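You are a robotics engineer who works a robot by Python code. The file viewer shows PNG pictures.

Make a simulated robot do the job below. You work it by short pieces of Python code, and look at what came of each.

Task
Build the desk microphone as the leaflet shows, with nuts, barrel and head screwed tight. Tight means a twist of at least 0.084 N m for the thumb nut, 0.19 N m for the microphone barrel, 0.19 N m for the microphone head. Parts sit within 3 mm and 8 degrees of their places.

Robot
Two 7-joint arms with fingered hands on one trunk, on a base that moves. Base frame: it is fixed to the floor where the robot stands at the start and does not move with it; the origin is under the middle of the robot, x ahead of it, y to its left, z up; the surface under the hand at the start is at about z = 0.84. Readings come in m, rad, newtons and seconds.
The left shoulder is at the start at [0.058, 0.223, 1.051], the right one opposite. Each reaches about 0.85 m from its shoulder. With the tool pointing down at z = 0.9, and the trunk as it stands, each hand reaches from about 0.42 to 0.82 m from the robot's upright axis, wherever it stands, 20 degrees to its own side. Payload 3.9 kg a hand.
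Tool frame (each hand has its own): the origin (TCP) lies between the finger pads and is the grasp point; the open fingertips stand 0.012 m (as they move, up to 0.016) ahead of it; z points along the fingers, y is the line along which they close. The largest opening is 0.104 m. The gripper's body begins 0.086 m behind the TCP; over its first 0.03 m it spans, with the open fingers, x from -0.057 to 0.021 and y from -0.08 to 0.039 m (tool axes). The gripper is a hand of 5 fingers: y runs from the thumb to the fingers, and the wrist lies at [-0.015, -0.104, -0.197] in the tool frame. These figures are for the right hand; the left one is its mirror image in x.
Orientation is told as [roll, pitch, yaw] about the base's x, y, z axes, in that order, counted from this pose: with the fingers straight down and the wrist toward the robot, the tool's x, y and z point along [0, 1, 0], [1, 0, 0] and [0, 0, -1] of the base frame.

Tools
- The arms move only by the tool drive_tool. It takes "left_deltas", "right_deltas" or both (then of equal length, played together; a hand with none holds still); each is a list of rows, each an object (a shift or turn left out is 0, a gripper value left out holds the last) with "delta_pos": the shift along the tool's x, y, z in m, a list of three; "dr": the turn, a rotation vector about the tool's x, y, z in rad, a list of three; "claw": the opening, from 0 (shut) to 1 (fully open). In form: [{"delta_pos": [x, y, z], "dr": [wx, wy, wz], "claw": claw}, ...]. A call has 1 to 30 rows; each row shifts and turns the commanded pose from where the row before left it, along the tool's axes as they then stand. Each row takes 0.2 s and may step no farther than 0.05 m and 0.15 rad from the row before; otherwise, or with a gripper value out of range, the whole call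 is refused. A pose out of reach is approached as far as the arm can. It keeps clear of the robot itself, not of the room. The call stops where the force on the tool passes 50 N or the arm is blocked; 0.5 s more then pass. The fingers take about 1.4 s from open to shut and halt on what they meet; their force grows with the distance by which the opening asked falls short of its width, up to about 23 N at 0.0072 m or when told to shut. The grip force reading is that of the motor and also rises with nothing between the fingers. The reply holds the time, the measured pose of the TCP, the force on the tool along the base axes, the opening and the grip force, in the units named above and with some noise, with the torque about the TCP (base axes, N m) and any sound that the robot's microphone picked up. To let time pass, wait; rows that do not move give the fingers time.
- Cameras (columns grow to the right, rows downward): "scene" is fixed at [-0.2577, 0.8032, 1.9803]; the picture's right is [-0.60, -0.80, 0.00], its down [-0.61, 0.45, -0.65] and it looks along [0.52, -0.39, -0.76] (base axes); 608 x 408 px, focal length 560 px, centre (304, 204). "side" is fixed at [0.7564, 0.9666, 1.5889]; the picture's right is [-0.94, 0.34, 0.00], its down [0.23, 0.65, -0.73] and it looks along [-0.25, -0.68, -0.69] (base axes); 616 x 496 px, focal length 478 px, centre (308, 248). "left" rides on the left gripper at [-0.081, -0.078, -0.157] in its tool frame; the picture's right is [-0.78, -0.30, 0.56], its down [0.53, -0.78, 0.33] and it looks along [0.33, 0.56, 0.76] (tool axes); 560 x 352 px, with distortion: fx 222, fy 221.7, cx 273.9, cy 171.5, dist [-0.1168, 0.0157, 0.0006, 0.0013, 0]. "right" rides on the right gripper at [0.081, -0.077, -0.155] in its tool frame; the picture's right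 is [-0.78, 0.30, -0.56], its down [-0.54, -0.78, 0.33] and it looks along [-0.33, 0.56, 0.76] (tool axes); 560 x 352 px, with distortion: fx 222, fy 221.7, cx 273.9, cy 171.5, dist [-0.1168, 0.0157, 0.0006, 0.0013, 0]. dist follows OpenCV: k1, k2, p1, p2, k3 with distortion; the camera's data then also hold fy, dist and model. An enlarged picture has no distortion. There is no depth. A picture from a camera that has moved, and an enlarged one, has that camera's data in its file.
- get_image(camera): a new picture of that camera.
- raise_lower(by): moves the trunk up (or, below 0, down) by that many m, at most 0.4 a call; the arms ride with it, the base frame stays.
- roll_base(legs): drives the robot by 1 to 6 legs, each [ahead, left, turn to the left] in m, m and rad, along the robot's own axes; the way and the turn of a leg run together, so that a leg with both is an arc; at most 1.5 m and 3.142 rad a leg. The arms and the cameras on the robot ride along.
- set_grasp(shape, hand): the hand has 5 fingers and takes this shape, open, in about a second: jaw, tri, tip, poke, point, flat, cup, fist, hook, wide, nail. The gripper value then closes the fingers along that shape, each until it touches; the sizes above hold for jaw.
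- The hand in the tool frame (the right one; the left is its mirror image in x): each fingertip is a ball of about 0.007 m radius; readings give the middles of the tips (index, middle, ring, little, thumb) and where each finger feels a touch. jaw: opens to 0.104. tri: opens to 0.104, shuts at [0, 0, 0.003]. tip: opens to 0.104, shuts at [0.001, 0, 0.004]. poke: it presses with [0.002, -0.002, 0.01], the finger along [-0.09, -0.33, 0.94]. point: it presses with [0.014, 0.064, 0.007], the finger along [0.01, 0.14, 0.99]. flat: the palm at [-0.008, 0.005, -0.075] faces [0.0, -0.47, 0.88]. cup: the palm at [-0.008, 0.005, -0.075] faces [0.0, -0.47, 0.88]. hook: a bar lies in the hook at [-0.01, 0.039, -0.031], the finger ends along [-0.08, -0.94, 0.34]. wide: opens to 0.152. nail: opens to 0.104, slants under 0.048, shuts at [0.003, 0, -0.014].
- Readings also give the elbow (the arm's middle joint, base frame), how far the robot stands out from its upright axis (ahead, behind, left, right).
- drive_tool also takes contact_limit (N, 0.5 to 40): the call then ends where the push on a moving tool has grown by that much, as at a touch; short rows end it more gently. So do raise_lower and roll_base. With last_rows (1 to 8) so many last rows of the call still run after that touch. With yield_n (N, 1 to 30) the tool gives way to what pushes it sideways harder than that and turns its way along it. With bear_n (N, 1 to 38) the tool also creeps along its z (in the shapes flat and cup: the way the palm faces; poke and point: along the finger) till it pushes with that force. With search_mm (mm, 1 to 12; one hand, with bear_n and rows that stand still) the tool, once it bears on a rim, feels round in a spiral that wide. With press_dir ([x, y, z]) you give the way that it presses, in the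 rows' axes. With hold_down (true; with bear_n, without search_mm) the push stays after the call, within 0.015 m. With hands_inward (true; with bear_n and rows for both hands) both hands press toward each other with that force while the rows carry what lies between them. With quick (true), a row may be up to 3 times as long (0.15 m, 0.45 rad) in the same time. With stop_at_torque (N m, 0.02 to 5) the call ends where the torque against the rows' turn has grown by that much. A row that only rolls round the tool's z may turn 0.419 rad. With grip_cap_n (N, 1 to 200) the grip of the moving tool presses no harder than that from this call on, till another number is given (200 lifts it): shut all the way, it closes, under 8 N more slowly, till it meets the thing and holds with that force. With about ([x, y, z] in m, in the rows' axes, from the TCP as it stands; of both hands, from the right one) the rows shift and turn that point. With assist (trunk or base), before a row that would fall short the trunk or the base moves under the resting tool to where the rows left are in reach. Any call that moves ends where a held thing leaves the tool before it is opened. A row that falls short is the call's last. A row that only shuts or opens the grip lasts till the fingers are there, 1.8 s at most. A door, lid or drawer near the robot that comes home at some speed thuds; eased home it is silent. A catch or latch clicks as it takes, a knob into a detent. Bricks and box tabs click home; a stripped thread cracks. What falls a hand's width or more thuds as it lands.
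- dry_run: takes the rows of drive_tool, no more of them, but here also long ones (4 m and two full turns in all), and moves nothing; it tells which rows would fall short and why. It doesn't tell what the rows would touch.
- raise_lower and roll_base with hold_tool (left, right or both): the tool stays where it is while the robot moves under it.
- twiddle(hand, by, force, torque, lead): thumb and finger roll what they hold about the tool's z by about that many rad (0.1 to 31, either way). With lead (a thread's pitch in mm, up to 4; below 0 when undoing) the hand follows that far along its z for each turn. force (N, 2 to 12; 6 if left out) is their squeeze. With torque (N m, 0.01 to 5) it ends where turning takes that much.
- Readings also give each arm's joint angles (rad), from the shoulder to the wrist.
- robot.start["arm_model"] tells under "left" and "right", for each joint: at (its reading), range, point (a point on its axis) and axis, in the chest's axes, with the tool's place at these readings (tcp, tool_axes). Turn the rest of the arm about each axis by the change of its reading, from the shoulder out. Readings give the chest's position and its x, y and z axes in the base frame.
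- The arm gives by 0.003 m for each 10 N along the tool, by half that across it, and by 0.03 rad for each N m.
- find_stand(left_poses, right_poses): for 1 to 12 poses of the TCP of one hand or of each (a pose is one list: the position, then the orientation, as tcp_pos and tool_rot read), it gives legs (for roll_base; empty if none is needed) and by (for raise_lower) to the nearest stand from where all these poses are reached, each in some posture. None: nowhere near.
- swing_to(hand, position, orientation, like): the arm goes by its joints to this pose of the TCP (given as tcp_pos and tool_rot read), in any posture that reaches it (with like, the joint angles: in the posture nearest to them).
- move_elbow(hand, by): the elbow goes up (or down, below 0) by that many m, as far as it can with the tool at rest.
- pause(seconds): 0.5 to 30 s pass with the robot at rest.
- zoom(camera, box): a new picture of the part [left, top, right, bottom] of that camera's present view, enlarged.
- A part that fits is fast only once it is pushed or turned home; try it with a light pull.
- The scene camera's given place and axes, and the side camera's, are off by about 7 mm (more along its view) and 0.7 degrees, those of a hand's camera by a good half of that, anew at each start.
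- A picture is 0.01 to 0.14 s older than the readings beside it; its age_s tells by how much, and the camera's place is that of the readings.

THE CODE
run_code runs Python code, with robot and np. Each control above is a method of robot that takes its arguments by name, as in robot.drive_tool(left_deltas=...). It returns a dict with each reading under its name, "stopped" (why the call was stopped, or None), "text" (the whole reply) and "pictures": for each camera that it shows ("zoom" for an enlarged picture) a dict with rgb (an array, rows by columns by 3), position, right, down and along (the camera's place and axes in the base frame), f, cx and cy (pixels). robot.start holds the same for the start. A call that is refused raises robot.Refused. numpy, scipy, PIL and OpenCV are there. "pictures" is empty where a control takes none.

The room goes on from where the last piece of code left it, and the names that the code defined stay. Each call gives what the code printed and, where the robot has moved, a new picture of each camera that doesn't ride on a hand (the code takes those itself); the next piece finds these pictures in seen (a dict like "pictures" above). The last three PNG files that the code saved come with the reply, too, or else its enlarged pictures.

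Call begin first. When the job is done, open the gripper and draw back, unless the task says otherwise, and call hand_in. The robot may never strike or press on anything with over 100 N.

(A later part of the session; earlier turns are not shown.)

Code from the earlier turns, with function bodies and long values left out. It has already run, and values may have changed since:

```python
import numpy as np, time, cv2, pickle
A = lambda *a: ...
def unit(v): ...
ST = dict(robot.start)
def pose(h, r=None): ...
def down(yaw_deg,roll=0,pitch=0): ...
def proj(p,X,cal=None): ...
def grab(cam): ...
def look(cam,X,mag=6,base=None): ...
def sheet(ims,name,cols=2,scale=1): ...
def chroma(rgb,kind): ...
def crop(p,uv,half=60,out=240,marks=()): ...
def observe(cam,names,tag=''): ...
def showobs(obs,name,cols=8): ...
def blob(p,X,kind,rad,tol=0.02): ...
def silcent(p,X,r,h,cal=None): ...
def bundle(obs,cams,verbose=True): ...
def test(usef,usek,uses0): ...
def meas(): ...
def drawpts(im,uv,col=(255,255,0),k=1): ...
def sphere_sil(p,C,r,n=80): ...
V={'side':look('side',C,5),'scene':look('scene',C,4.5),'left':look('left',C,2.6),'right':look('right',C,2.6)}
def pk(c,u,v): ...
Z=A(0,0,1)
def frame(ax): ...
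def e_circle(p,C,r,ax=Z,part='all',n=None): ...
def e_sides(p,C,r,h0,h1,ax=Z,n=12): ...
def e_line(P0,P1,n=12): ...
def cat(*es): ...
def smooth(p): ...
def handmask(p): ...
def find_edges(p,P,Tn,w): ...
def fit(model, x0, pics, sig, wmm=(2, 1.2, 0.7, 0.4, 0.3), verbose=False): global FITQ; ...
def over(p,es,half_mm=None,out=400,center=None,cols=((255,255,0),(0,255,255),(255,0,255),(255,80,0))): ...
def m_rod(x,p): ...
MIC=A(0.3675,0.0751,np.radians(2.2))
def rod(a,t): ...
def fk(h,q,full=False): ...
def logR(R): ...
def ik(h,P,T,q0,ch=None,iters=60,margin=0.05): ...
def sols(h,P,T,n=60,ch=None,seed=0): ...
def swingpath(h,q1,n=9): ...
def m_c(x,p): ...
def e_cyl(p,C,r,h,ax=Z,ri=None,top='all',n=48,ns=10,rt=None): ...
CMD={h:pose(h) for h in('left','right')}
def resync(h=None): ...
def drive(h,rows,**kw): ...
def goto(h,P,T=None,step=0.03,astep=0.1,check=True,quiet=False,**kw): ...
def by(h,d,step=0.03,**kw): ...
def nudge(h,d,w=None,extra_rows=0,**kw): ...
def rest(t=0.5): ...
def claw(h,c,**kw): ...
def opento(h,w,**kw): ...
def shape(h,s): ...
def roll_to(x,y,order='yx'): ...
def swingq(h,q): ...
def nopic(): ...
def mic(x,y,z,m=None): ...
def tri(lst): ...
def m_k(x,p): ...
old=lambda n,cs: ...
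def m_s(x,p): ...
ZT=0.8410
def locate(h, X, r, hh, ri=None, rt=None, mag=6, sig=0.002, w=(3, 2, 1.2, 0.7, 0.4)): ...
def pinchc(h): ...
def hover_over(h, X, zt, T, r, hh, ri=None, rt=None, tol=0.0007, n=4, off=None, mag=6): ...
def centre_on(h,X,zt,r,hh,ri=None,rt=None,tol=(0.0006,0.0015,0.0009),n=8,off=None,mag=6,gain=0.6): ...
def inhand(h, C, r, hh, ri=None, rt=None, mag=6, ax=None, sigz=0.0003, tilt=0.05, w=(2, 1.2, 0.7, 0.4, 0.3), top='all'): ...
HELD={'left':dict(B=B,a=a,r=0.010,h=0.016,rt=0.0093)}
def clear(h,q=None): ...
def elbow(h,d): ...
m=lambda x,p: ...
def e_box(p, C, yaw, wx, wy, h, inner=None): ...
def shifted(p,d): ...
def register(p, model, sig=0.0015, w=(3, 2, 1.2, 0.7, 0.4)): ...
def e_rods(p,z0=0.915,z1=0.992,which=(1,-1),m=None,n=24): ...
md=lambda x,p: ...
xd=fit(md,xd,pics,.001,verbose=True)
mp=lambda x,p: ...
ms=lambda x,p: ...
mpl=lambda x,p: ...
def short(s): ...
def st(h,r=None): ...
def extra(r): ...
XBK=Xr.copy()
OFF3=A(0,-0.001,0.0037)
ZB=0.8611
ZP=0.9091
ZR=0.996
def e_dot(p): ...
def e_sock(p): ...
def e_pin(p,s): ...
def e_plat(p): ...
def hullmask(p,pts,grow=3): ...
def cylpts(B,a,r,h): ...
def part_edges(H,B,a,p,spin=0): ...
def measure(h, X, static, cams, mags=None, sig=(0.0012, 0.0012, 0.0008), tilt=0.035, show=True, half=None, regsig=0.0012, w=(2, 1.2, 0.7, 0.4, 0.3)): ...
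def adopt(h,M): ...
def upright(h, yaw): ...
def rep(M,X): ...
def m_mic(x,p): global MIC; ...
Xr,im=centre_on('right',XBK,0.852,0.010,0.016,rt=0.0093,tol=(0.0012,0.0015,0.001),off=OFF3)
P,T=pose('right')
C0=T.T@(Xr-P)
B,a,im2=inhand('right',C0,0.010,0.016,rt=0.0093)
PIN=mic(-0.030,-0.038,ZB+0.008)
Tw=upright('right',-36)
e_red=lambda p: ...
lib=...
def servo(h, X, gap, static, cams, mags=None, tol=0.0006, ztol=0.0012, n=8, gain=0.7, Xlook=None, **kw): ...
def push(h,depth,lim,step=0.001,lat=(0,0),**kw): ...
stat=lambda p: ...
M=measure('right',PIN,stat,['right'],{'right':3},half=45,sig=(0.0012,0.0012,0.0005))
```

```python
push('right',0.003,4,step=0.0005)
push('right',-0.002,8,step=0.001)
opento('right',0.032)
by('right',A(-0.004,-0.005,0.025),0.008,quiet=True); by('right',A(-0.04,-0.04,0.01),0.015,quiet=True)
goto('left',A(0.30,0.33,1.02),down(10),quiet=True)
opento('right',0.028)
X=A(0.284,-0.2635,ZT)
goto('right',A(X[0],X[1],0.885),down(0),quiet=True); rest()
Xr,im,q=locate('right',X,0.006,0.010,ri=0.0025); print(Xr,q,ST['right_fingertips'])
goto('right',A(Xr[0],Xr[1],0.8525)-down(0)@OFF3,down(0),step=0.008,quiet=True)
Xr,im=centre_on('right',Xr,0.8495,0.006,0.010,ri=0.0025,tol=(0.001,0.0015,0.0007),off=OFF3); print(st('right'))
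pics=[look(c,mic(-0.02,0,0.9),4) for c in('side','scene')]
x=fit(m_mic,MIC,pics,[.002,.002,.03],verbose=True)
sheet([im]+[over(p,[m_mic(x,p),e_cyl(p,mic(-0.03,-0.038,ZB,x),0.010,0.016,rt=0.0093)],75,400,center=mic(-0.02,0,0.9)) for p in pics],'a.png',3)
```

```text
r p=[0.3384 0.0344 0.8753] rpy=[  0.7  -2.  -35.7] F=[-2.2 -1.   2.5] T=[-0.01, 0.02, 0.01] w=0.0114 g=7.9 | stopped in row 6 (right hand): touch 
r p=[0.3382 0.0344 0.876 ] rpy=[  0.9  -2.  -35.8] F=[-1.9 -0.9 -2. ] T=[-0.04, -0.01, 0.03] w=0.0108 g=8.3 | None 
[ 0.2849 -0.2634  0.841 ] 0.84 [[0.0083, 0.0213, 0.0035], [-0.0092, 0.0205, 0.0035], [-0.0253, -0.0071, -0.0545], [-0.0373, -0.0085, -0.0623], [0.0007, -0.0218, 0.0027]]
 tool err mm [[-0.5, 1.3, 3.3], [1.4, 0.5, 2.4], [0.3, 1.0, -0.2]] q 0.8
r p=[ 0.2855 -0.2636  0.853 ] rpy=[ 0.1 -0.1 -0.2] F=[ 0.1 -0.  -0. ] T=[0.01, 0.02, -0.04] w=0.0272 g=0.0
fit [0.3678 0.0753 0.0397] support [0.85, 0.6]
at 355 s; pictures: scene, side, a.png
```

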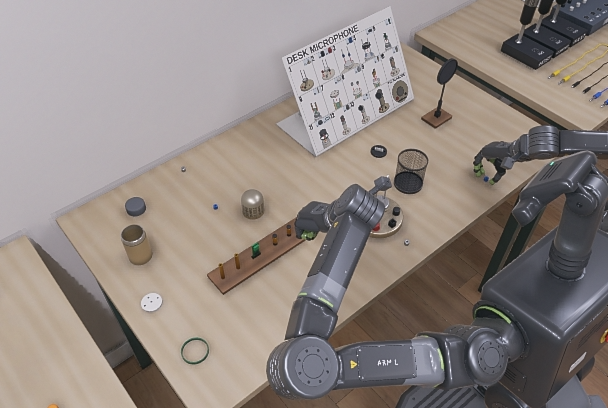

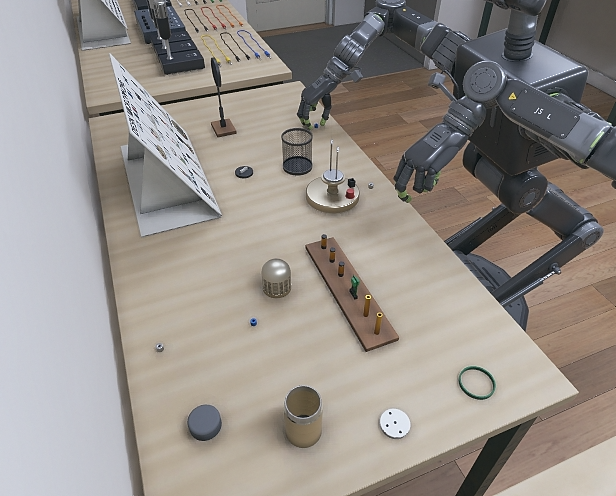

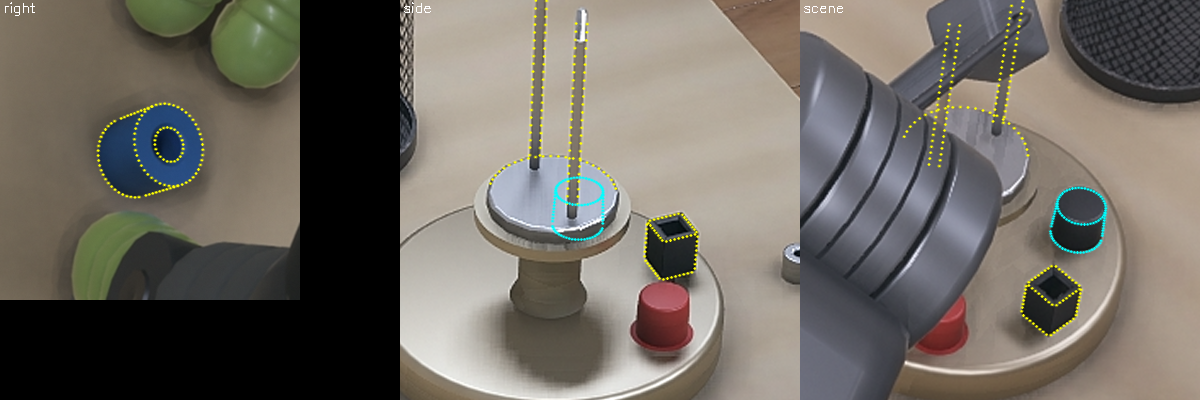

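```python
P,T=pose('right'); C0=T.T@(Xr-P)
r=claw('right',0,grip_cap_n=5); rest(); print(st('right'),ST['right_touch'],ST['right_fingertips'])
B,a,im1=inhand('right',C0,0.006,0.010,ri=0.0025)
by('right',A(0,0,0.03),0.008); rest()
B,a,im2=inhand('right',B,0.006,0.010,ri=0.0025,ax=a)
P,T=pose('right')
sheet([im1,im2]+[over(p,e_cyl(p,P+T@B,0.006,0.010,T@a,ri=0.0025),16,400) for p in [look('side',P),look('scene',P)] if p],'a.png',4)
```

```text
r p=[ 0.2856 -0.2637  0.8531] rpy=[ 0.1 -0.1 -0.2] F=[-0.   0.4 -0. ] T=[-0.01, -0.02, 0.02] w=0.0023 g=4.3 [[0.0053, 0.002, 0.0034], [-0.0052, 0.003, 0.0043], None, None, [-0.0001, -0.006, 0.0027]] [[0.0092, 0.0044, 0.0047], [-0.009, 0.008, 0.0022], [-0.0238, -0.0063, -0.0619], [-0.0367, -0.0073, -0.0674], [0.0005, -0.0123, 0.0034]]
 in hand: bottom [-1.67  1.3  11.98] tilt deg [ 0.3 -0.7] q [0.13]
r p=[ 0.2861 -0.2629  0.8828] rpy=[ 0.1 -0.1 -0.2] F=[0.  0.9 0.4] T=[0.02, 0.0, 0.0] w=0.0023 g=4.9 
 in hand: bottom [-1.81  1.85 11.94] tilt deg [5.4 0. ] q [0.33]
at 359 s; pictures: scene, side, a.png
```

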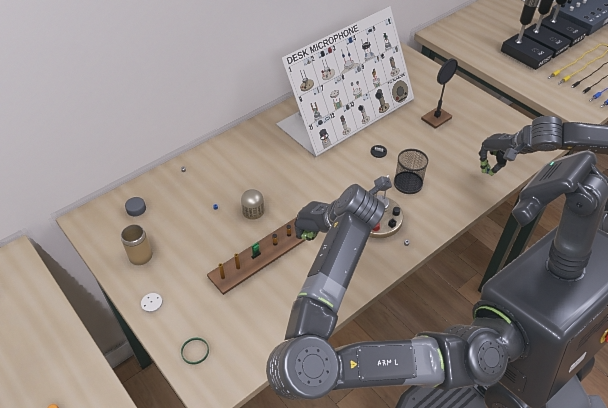

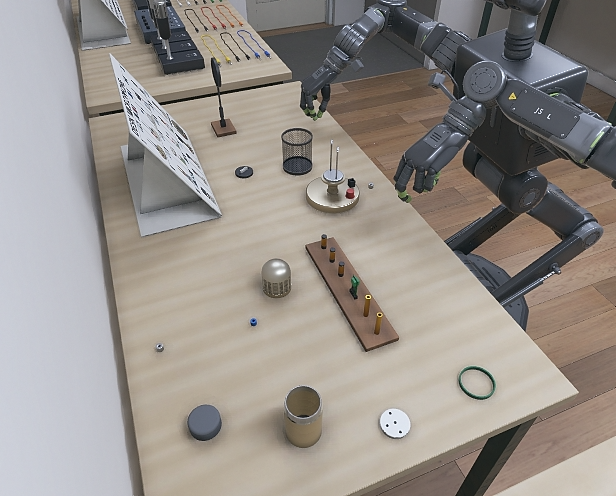

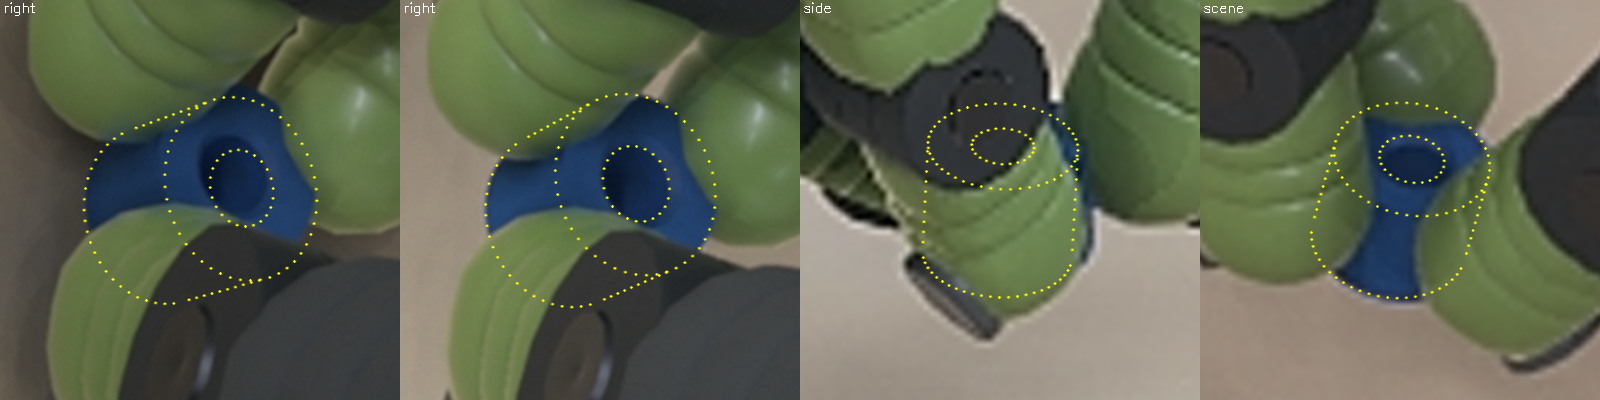

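```python
MIC=A(0.3677,0.0753,0.0385)
HELD['right']=dict(B=A(-0.0014,0.0017,0.012),a=A(0,0,-1),r=0.006,h=0.010,ri=0.0025)
goto('left',A(0.30,0.42,1.02),down(10),quiet=True)
TIP=mic(0,-0.017,ZR); Tw=down(0); B=HELD['right']['B']
goto('right',A(0.29,-0.24,1.05),Tw,quiet=True)
goto('right',TIP+A(-0.01,-0.02,0.03)-Tw@B,Tw,quiet=True)
goto('right',TIP+A(0,0,0.012)-Tw@B,Tw,step=0.008); rest(); print(clear('right'))
stat=lambda p: cat(e_rods(p,0.95,0.993))
M=measure('right',TIP,stat,['right','scene','side'],{'right':5},half=25,sig=(0.001,0.001,0.0004)); rep(M,TIP)
sheet(M['ims'],'a.png',4)
```

```text
r p=[0.3662 0.0603 1.0198] rpy=[-0.1 -0.2 -0.2] F=[-0.2  1.  -0.1] T=[0.01, 0.03, 0.01] w=0.0029 g=2.9 
mic 178mm
 off mm [ 0.66 -0.71 11.37] tilt [-0.5  2. ] q [0.22, 0.14, 0.15] regq [0.72, 0.88, 0.93] reg [[1.0, -0.3, 0.0], [0.2, -0.2, -0.0], [0.1, 0.1, 0.0]]
at 369 s; pictures: scene, side, a.png
```

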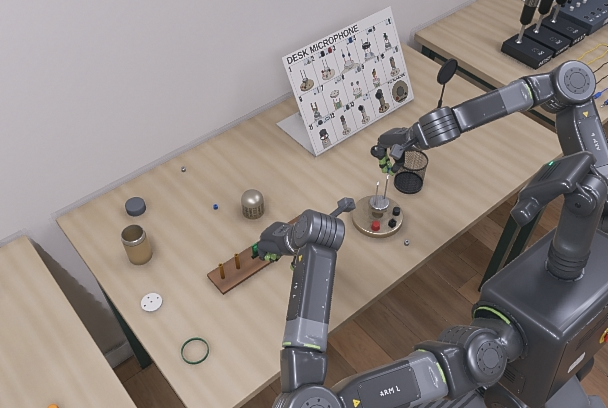

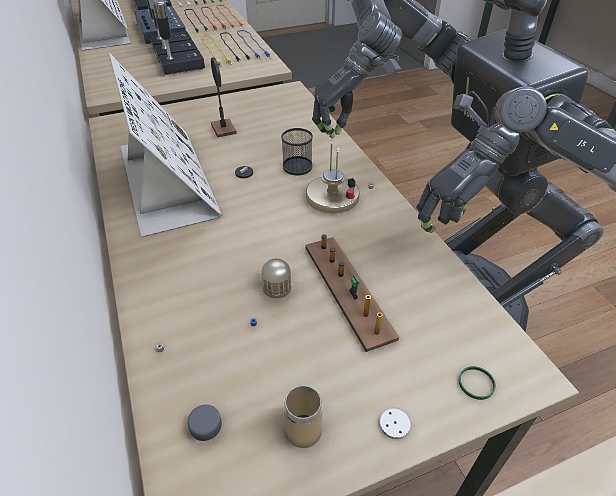

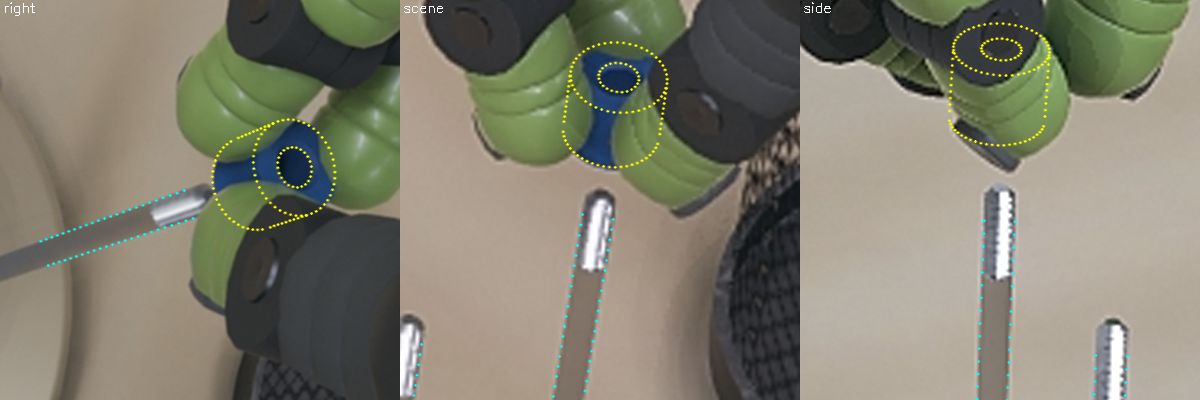

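```python
mt=lambda x,p: cat(*[e_circle(p,mic(0,0.017*s,x[0]),0.00195,part='near',n=16) for s in(1,-1)])
pp=[register(p,lambda q:cat(e_sock(q),e_rods(q),md(xd,q))) for p in V.values()]
print(fit(mt,[0.984],pp,.001,verbose=True))
mt2=lambda x,p: cat(*[e_circle(p,mic(0,0.017*s,x[0]),x[1],part='far',n=16) for s in(1,-1)])
print(fit(mt2,[0.996,0.001],pp,[.001,.0003],verbose=True))
sheet([over(p,[mt([0.984],p),mt2([0.996,0.001],p)],25,300) for p in pp],'a.png',4)
```

```text
fit [0.9856] support [0.73, 0.47, 0.91, 0.56]
[0.9856]
fit [0.9959 0.0008] support [0.56, 0.54, 0.19, 0.56]
[0.9959 0.0008]
at 369 s; pictures: a.png
```

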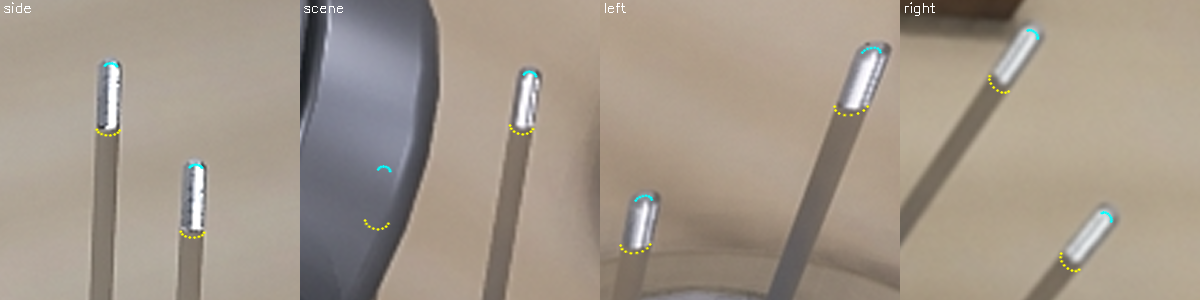

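```python
lib = r'''
ZR=0.9972; ZTH=0.9853
def e_thr(p,which=(1,-1)): return cat(*[e_circle(p,mic(0,0.017*s,ZTH),0.0019,part='near',n=24) for s in which])
def s_rods(p,z0=0.95): return cat(e_rods(p,z0,0.993,n=18),e_thr(p))
'''
open('lib10.py','a').write(lib); exec(lib)
TIP=mic(0,-0.017,ZR)
M=servo('right',TIP,0.002,s_rods,['right','scene'],{'right':4},half=25,sig=(0.001,0.001,0.0004),tilt=0.02,tol=0.0007)
sheet(M['ims']+[over(look('side',TIP),[TIP],25,400)],'a.png',4); print(st('right'))
```

```text
servo [[-0.8, -1.0, 7.8], [1.0, 1.1, 1.7], [1.6, 0.5, -0.0], [-0.2, -0.1, 0.8]]
 off mm [-0.18 -0.12  2.84] tilt [0.  1.2] q [0.19, 0.14] regq [0.68, 0.86] reg [[0.0, 0.2, 0.0], [0.1, -0.1, 0.0]]
r p=[0.3654 0.0594 1.0121] rpy=[-0.1 -0.2 -0.2] F=[-0.1  0.   0. ] T=[0.02, 0.01, -0.03] w=0.0001 g=2.8
at 373 s; pictures: scene, side, a.png
```

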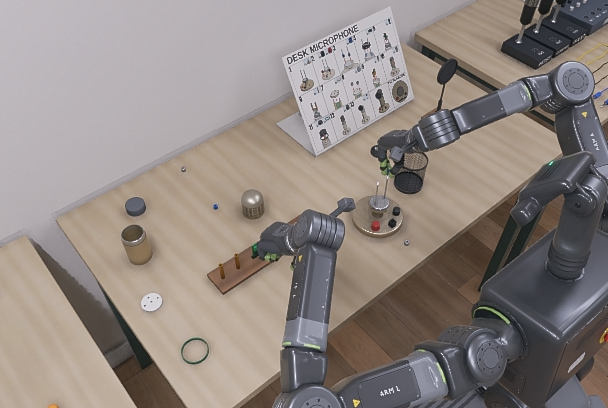

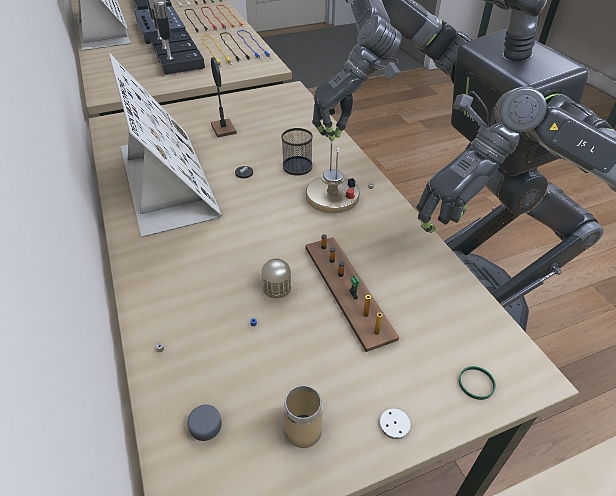

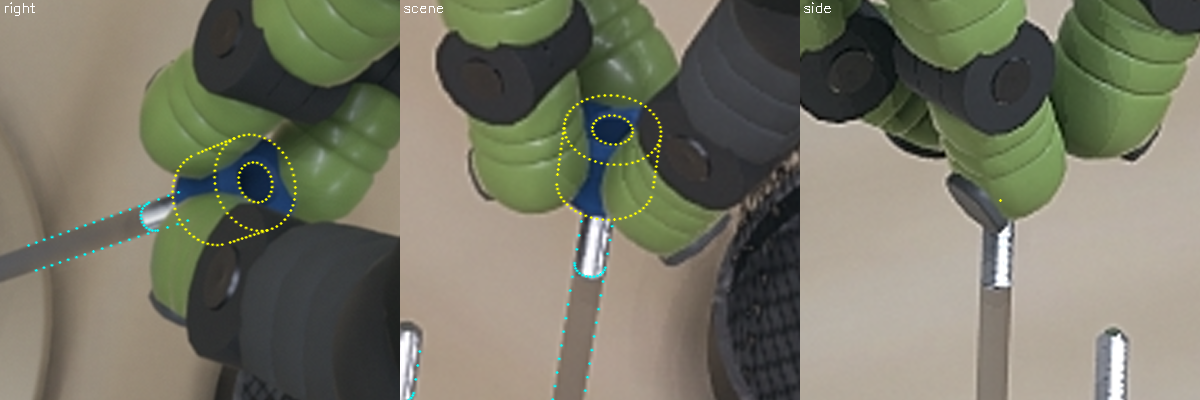

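```python
push('right',0.016,2.0)
print(ST['right_touch'])
P,T=pose('right')
sheet([over(look(c,P),[TIP],25,400) for c in['right','scene','side']],'a.png',4)
```

```text
r p=[0.3665 0.0603 0.9963] rpy=[-0.1 -0.2 -0.2] F=[ 1.4 -0.4 -0.1] T=[-0.01, -0.03, 0.02] w=0.0022 g=3.6 | None 
[[0.0042, 0.0048, 0.003], [-0.0046, 0.0051, 0.0048], None, None, [-0.0008, -0.0037, 0.0032]]
at 377 s; pictures: scene, side, a.png
```

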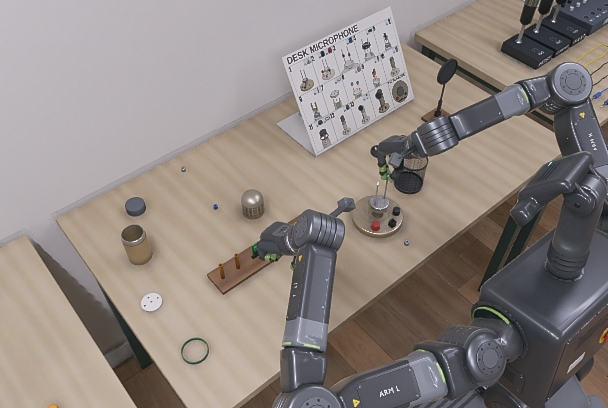

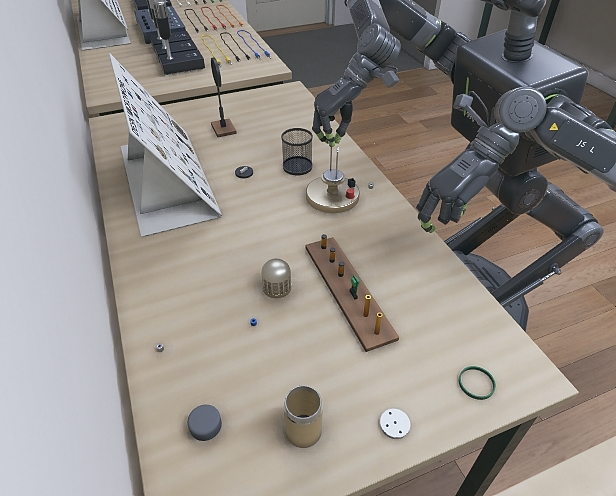

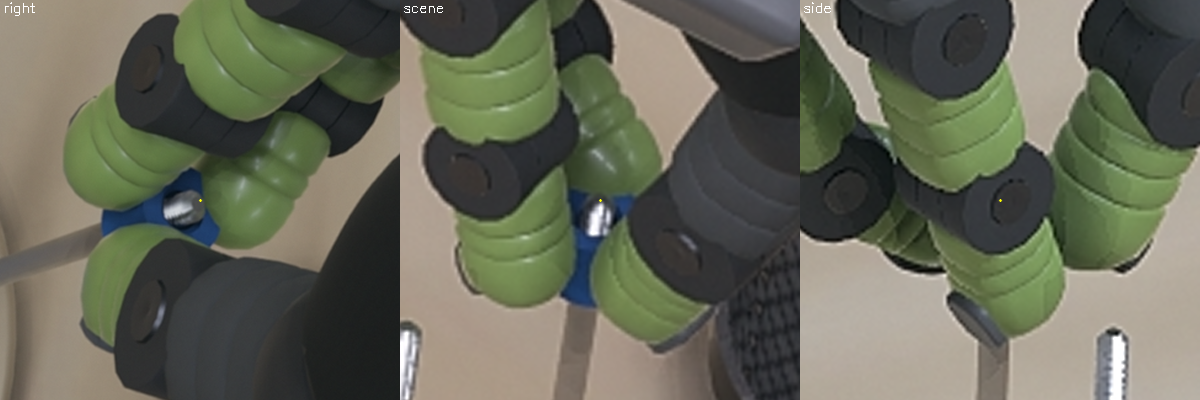

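```python
push('right',0.05,2.5,step=0.0025,lat=(0.0004,0))
P,T=pose('right')
ims=[over(look(c,P+A(0,0,0.02),4),[TIP],50,400) for c in['right','scene','side']]
sheet(ims,'a.png',4)
```

```text
r p=[0.3658 0.0611 0.9436] rpy=[-0.1 -0.2 -0.2] F=[1.1 0.2 0.1] T=[-0.01, 0.0, -0.04] w=0.0018 g=3.8 | None
at 381 s; pictures: scene, side, a.png
```

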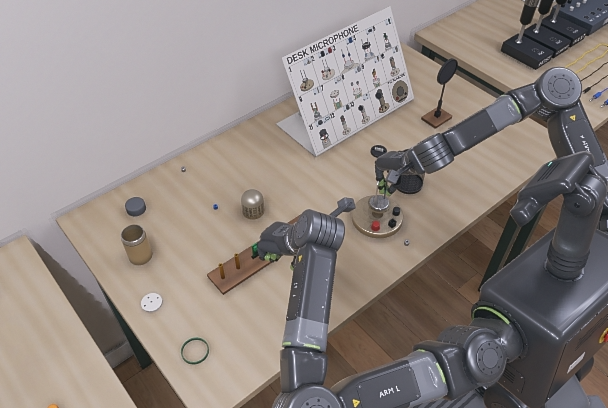

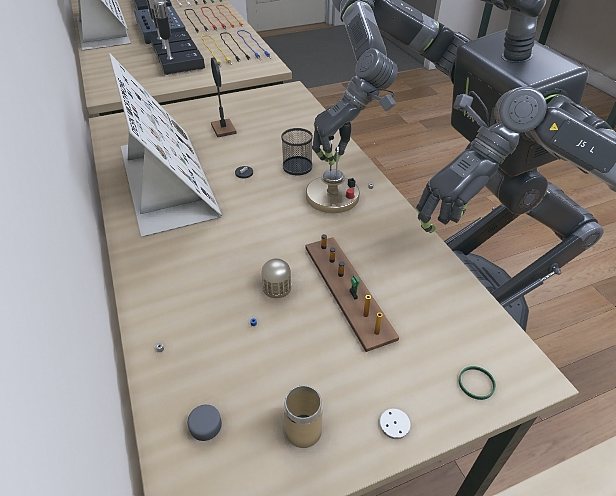

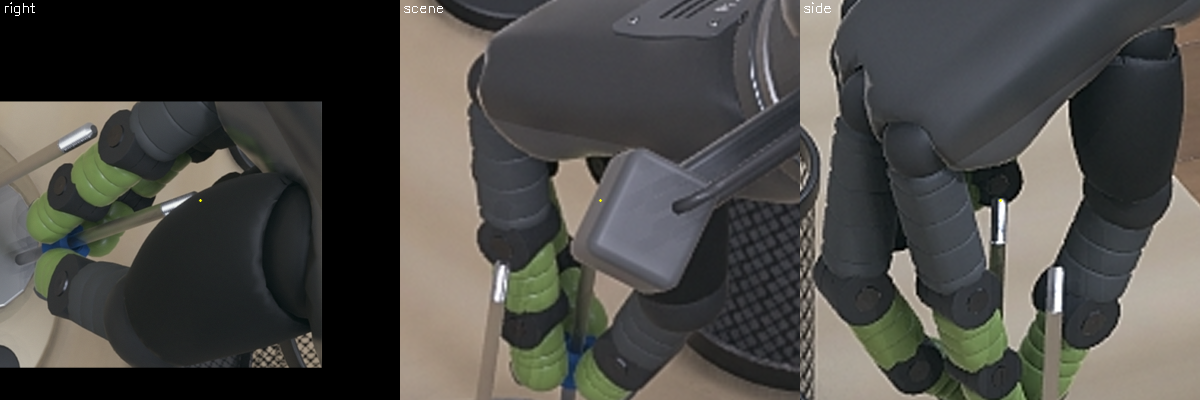

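```python
push('right',0.010,2.0,step=0.002)
r=opento('right',0.028); print(extra(r))
push('right',-0.09,3,step=0.005)
goto('right',A(0.33,-0.08,1.06),down(0),quiet=True); rest()
pics=[look(c,mic(-0.02,0,0.92),4) for c in('side','scene')]+[look('right',mic(-0.02,0,0.92),3)]
x=fit(m_mic,MIC,pics[:2],[.002,.002,.03],verbose=True)
sheet([over(p,[m_mic(x,p),e_cyl(p,mic(0,-0.017,ZP,x),0.006,0.010)],60,400,center=mic(-0.02,0,0.92)) for p in pics],'a.png',3)
```

```text
r p=[0.3661 0.0592 0.9345] rpy=[-0.1 -0.2 -0.2] F=[-0.2 -0.1 -0.2] T=[0.01, 0.02, 0.05] w=0.0018 g=3.2 | None 

r p=[0.3671 0.0591 1.0247] rpy=[-0.1 -0.2 -0.2] F=[-0.   0.1 -0.2] T=[0.01, 0.01, -0.01] w=0.0286 g=0.1 | None 
fit [0.3678 0.0753 0.0408] support [0.85, 0.9]
at 392 s; pictures: scene, side, a.png
```

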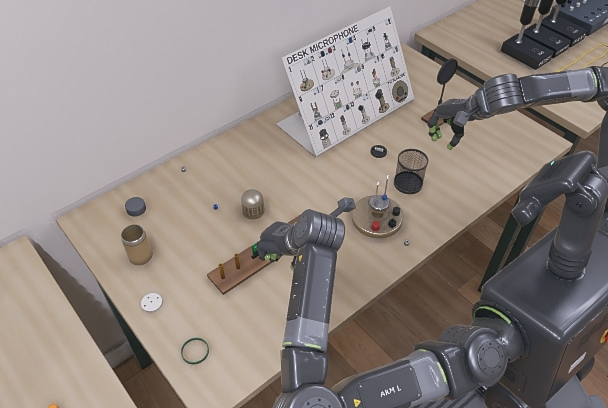

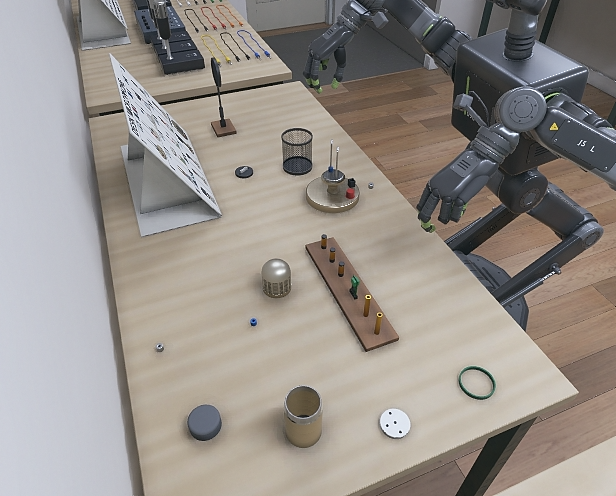

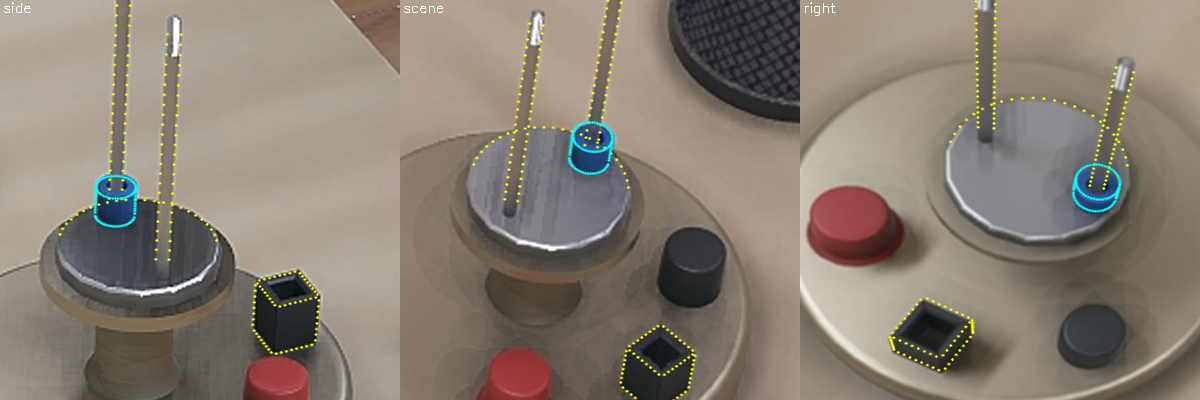

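```python
lib = r'''
OFF3=A(0,-0.001,0.0037)
def pick(h,X,r,hh,zt,T,wopen,cap,ri=None,rt=None,off=None,hover=0.035,tol=(0.001,0.0015,0.0008),lift=0.03,mag=6,close=True):
    off=OFF3 if off is None else off
    opento(h,wopen)
    goto(h,A(X[0],X[1],zt+hover)-T@off,T,quiet=True); rest()
    Xr,im,q=locate(h,np.array(X,float),r,hh,ri,rt,mag,sig=0.003,w=(4,3,2,1.2,0.7,0.4)); print(' seen',Xr,q,clear(h))
    if q<0.35 or np.linalg.norm(Xr-X)>0.006: sheet([im],'a.png'); raise RuntimeError('not found')
    r_=goto(h,A(Xr[0],Xr[1],zt+0.003)-T@off,T,step=0.006,quiet=True,contact_limit=4)
    if r_['stopped']: raise RuntimeError('touch')
    Xr,im=centre_on(h,Xr,zt,r,hh,ri,rt,tol,off=off,mag=mag)
    P,Tm=pose(h); C0=Tm.T@(Xr-P); a0=Tm.T@Z
    if not close: return Xr,im
    claw(h,0,grip_cap_n=cap); rest(); print(st(h),ST.get(h+'_touch'))
    if lift: by(h,A(0,0,lift),0.008,quiet=True); rest()
    B,a,im2=inhand(h,C0,r,hh,ri,rt,mag,ax=a0,tilt=0.03,w=(3,2,1.2,0.7,0.4,0.3)); print(st(h))
    HELD[h]=dict(B=B,a=a,r=r,h=hh,ri=ri,rt=rt)
    return [im,im2]
'''
open('lib10.py','a').write(lib); exec(lib)
goto('left',A(0.33,0.36,1.05),down(0),quiet=True); goto('right',A(0.30,-0.12,1.10),down(0),quiet=True)
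roll_to(-0.02,0.075)
goto('left',A(0.64,0.40,1.0),down(0),quiet=True)
ims=pick('left',A(0.6614,0.3966,ZT),0.006,0.010,0.8495,down(0),0.028,4,ri=0.0025)
sheet(ims,'a.png')
```

```text
base [-0.0197, 0.0719, 0.011] None 
 seen [0.661  0.3967 0.841 ] 0.83 rack 119mm
 tool err mm [[1.4, -2.5, 4.0], [-0.5, 1.2, -0.8], [-0.1, 1.3, 0.9], [0.5, -1.7, -0.9], [1.5, 0.3, -0.1], [-2.8, -2.9, 1.3], [3.4, 0.9, -0.4], [-0.4, 0.1, 0.1]] q 0.82
l p=[0.6601 0.3962 0.8532] rpy=[ 0.1 -0.1 -0.3] F=[-0.  -0.  -0.1] T=[0.0, 0.0, -0.03] w=0.004 g=2.5 [[-0.006, 0.0024, 0.0035], [0.0051, 0.0018, 0.004], None, None, [-0.0008, -0.0062, 0.0026]]
 in hand: bottom [-0.42 -1.86 12.32] tilt deg [ 0.7 -0.6] q [0.09]
l p=[0.6604 0.399  0.8824] rpy=[ 0.1 -0.1 -0.3] F=[ 0.1  0.2 -0.1] T=[0.01, -0.01, -0.03] w=0.004 g=3.0
at 418 s; pictures: scene, side, a.png
```

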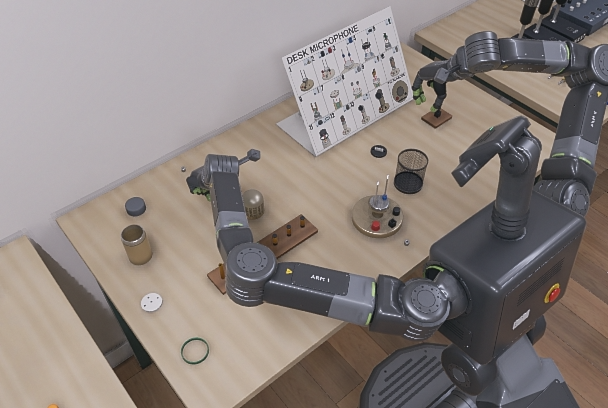

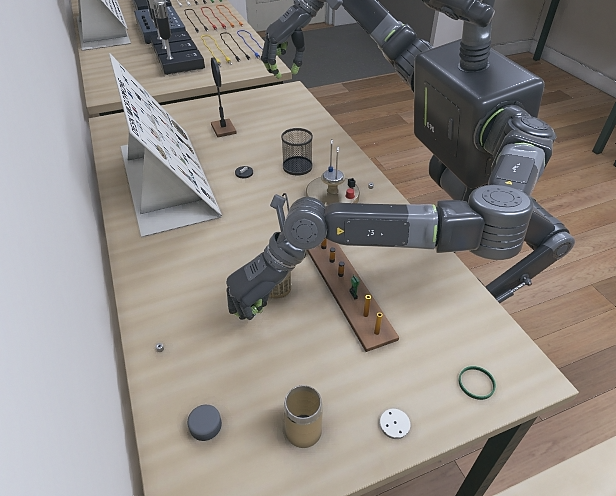

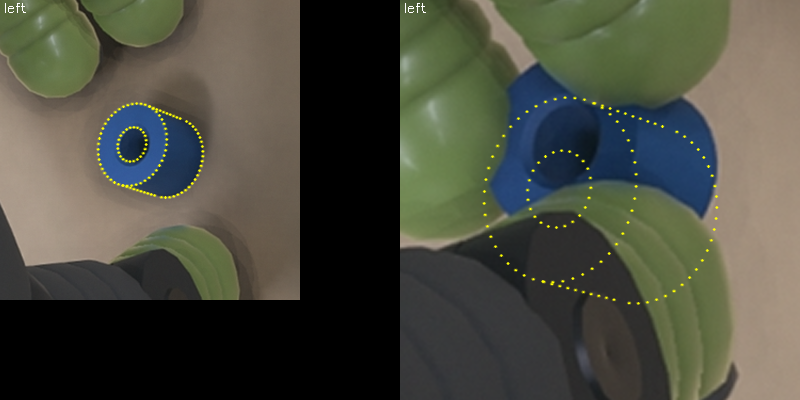

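```python
B,a,im=inhand('left',A(0.0008,0.0015,0.0123),0.006,0.010,0.0025,tilt=0.03,w=(1.2,0.7,0.4,0.3))
HELD['left']=dict(B=B,a=a,r=0.006,h=0.010,ri=0.0025)
by('left',A(0,0,0.15),quiet=True); goto('left',A(0.52,0.33,1.07),quiet=True)
roll_to(-0.15,0.075)
TIP=mic(0,0.017,ZR); Tw=down(0)
goto('right',A(0.30,-0.15,1.06),down(40),quiet=True)
goto('left',TIP+A(-0.01,0.02,0.03)-Tw@B,Tw,quiet=True)
goto('left',TIP+A(0,0,0.008)-Tw@B,Tw,step=0.008); rest(); print(clear('left'))
M=measure('left',TIP,s_rods,['left','right','side'],{'left':4},half=25,sig=(0.001,0.001,0.0004),tilt=0.02); rep(M,TIP)
sheet([im]+M['ims'],'a.png',4)
```

```text
in hand: bottom [ 1.66  0.36 12.33] tilt deg [-0.2  0.6] q [0.08]
base [-0.1547, 0.0765, 0.016] None 
l p=[0.3666 0.0917 1.017 ] rpy=[ 0.  -0.2 -0.3] F=[0.5 0.2 0.4] T=[0.01, -0.01, 0.0] w=0.0018 g=3.8 
mic 176mm
 off mm [2.72 2.67 6.6 ] tilt [ 0.2 -0.5] q [0.04, 0.06, 0.14] regq [0.85, 0.64, 0.84] reg [[-1.4, -0.1, -0.2], [-0.4, -0.1, -1.3], [-0.0, -0.2, 0.5]]
at 432 s; pictures: scene, side, a.png
```

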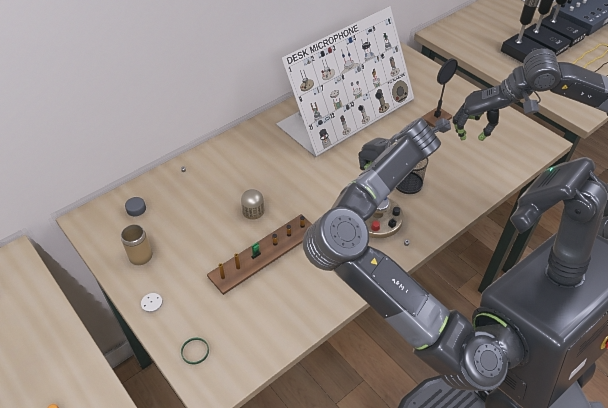

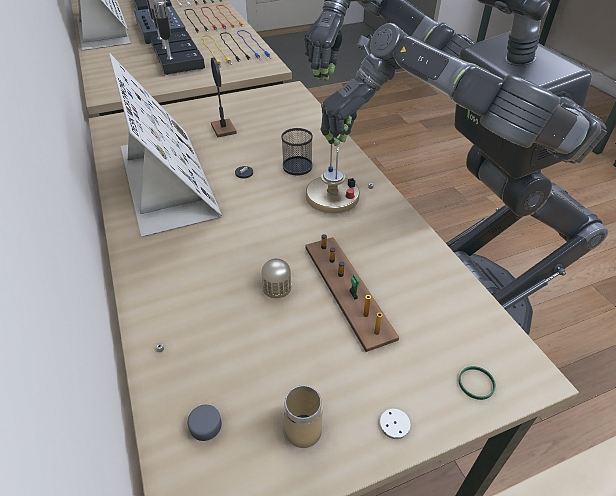

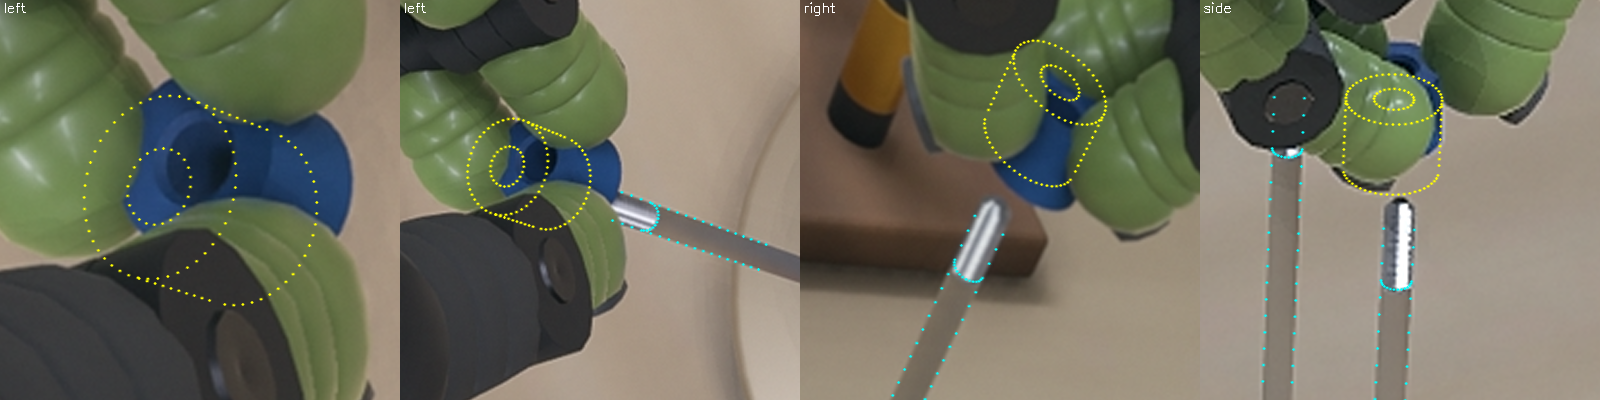

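```python
lib = r'''
def gradmaps(p):
    if '_g' not in p:
        S=cv2.GaussianBlur(smooth(p),(0,0),1.0); gx=cv2.Sobel(S,cv2.CV_32F,1,0)/8; gy=cv2.Sobel(S,cv2.CV_32F,0,1)/8
        m=(~handmask(p))[...,None]; p['_g']=(gx*m,gy*m)
    return p['_g']
def coarse(model,x0,pics,idx=(0,1),rng=0.004,step=0.0003,prior=0.02):
    x0=np.array(x0,float); g=np.arange(-rng,rng+1e-9,step); G=np.stack(np.meshgrid(*[g]*len(idx),indexing='ij'),-1).reshape(-1,len(idx)); sc=np.zeros(len(G))
    for p in pics:
        P,Tn=model(x0,p); uv=proj(p,P); t=proj(p,P+Tn*1e-4)-uv; t/=np.linalg.norm(t,axis=1)[:,None]+1e-12; nn=np.c_[-t[:,1],t[:,0]]
        J=[]
        for i in idx:
            x=x0.copy(); x[i]+=1e-3; J.append((proj(p,model(x,p)[0])-uv)/1e-3)
        U=(uv[None]+np.einsum('gk,knd->gnd',G,np.array(J))).astype(np.float32); gx,gy=gradmaps(p)
        for s in range(0,len(G),20000):
            u=U[s:s+20000]
            a=cv2.remap(gx,u[...,0],u[...,1],cv2.INTER_LINEAR); b=cv2.remap(gy,u[...,0],u[...,1],cv2.INTER_LINEAR)
            gn=np.linalg.norm(a*nn[None,:,0,None]+b*nn[None,:,1,None],axis=2); gt=np.linalg.norm(a*t[None,:,0,None]+b*t[None,:,1,None],axis=2)
            sc[s:s+20000]+=np.tanh(np.maximum(0,gn-1.5*gt-0.3)/3).mean(1)
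    sc-=prior*((G/rng)**2).sum(1); x=x0.copy(); x[list(idx)]+=G[sc.argmax()]; return x
def inhand(h,C,r,hh,ri=None,rt=None,mag=6,ax=None,sigz=0.0003,tilt=0.03,w=(0.8,0.6,0.4,0.3),top='all',rng=0.004):
    b=grab(h); P,T=pose(h); ax=A(0,0,-1) if ax is None else ax
    p=look(h,P+T@(C+ax*hh/2),mag,b)
    def m(x,p):
        a=unit(ax+A(x[3],x[4],0)); mid=C+ax*hh/2+x[:3]
        return e_cyl(p,P+T@(mid-a*hh/2),r,hh,T@a,ri=ri,rt=rt,top=top)
    x=coarse(m,np.zeros(5),[p],rng=rng)
    x=fit(m,x,[p],[0.002,0.002,sigz,tilt,tilt],w)
    a=unit(ax+A(x[3],x[4],0)); B=C+ax*hh/2+x[:3]-a*hh/2
    print(' in hand: bottom',(B*1000).round(2),'tilt deg',np.degrees(a[:2]).round(1),'q',FITQ)
    return B,a,over(p,m(x,p),max(r*2,hh)*1100,400)
'''
open('lib10.py','a').write(lib); exec(lib)
B,a,im=inhand('left',A(0,0.001,0.0123),0.006,0.010,0.0025)
HELD['left']=dict(B=B,a=a,r=0.006,h=0.010,ri=0.0025)
M=measure('left',TIP,s_rods,['left','right','side'],{'left':4},half=25,sig=(0.001,0.001,0.0006),tilt=0.03,w=(1,0.7,0.4,0.3)); rep(M,TIP)
sheet([im]+M['ims'],'a.png',4)
```

```text
in hand: bottom [-1.3  -0.24 12.32] tilt deg [-1.4 -0.5] q [0.28]
 off mm [ 0.53 -2.21  8.02] tilt [-0.8 -2.1] q [0.28, 0.2, 0.21] regq [0.84, 0.62, 0.84] reg [[-1.4, -0.1, -0.2], [-0.5, -0.1, -1.3], [-0.0, -0.2, 0.5]]
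at 432 s; pictures: a.png
```

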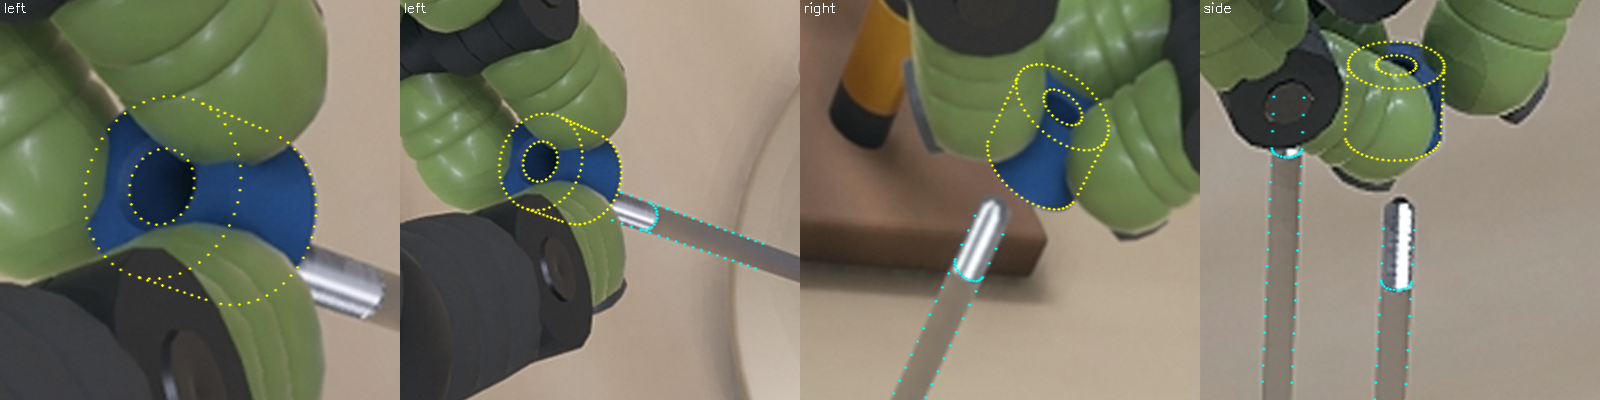

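```python
adopt('left',M)
M=servo('left',TIP,0.002,s_rods,['left','right','side'],{'left':4},half=25,sig=(0.001,0.001,0.0006),tilt=0.03,tol=0.0007,w=(1.2,0.7,0.4,0.3))
ims=M['ims']
if np.linalg.norm((M['B']-TIP)[:2])<0.0012:
    push('left',0.016,2.0,lat=-(M['B']-TIP)[:2]*0.5)
    P,T=pose('left'); ims+=[over(look(c,P),[TIP],25,400) for c in['left','right','side']]
sheet(ims,'a.png',3,0.8)
```

```text
servo [[0.6, -2.2, 6.0], [-0.7, -0.5, -0.0], [-0.6, 1.0, -0.0], [-0.2, 0.3, -0.3]]
 off mm [-0.22  0.35  1.67] tilt [-1.3 -2.9] q [0.06, 0.06, 0.11] regq [0.86, 0.62, 0.67] reg [[-0.6, 0.1, -0.7], [-0.4, -0.1, -1.3], [-0.1, -0.3, 0.5]]
l p=[0.3655 0.0936 0.9955] rpy=[-0.1 -0.3 -0.3] F=[-0. -0.  0.] T=[-0.02, -0.02, 0.02] w=0.0019 g=3.9 | None
at 440 s; pictures: scene, side, a.png
```

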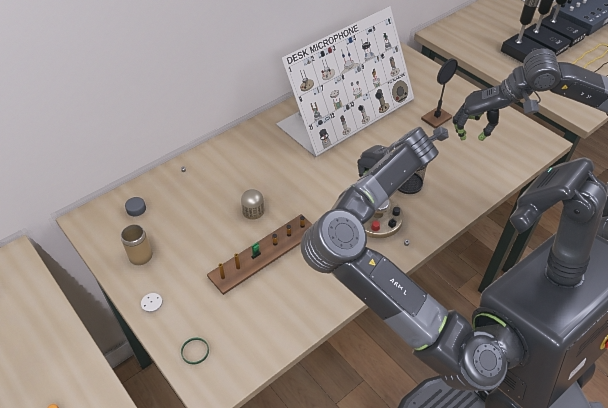

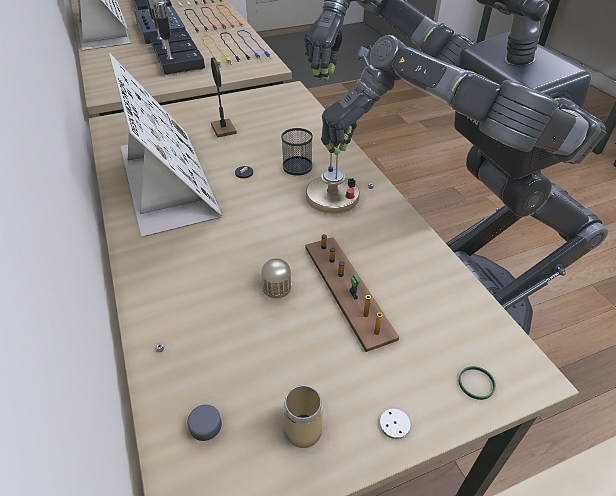

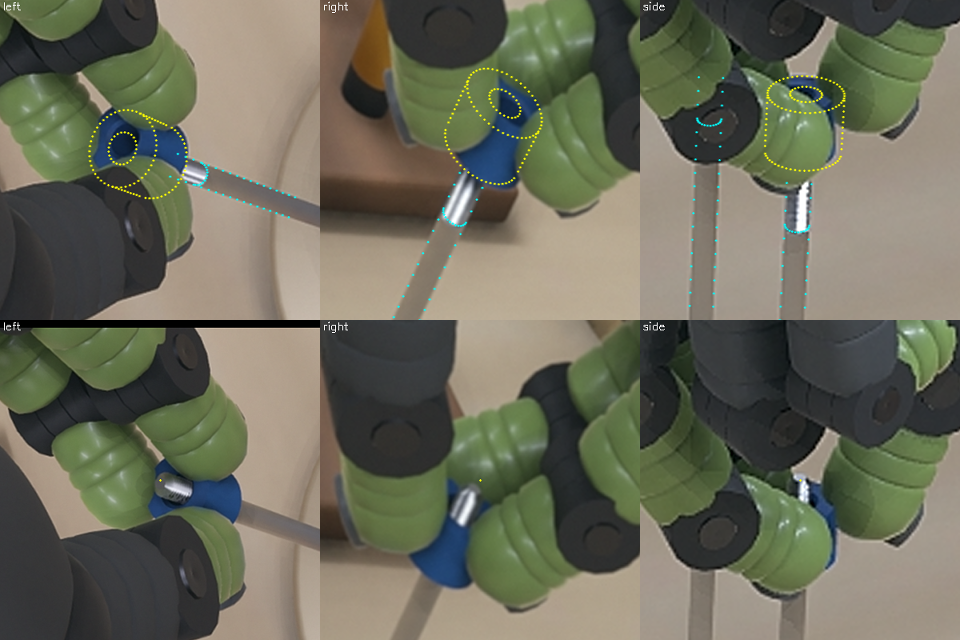

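```python
s=push('left',0.060,2.5,step=0.0025)
if not s:
    r=opento('left',0.028); print(extra(r))
    push('left',-0.09,3,step=0.005)
    goto('left',A(0.30,0.40,1.05),down(10),quiet=True)
    goto('right',A(0.50,-0.15,1.02),down(0),quiet=True); rest(); print(clear('right'))
    pics=[look(c,mic(-0.02,0,0.92),4) for c in('side','scene')]
    x=fit(m_mic,MIC,pics[:2],[.002,.002,.03],verbose=True)
    D=A(0.545,-0.135,0.846); pd=[look(c,D) for c in('side','scene','right')]
    sheet([over(p,[m_mic(x,p),e_cyl(p,mic(0,0.017,ZP,x),0.006,0.010)],60,400,center=mic(-0.02,0,0.92)) for p in pics],'a.png',3)
    sheet([over(p,[D],35,500) for p in pd],'b.png',3)
```

```text
l p=[0.3674 0.0922 0.9735] rpy=[ 0.  -0.2 -0.3] F=[-1.9  1.6 -1.6] T=[0.01, 0.02, 0.0] w=0.0028 g=4.7 | stopped in row 11 (left hand): touch
at 443 s; pictures: scene, side
```

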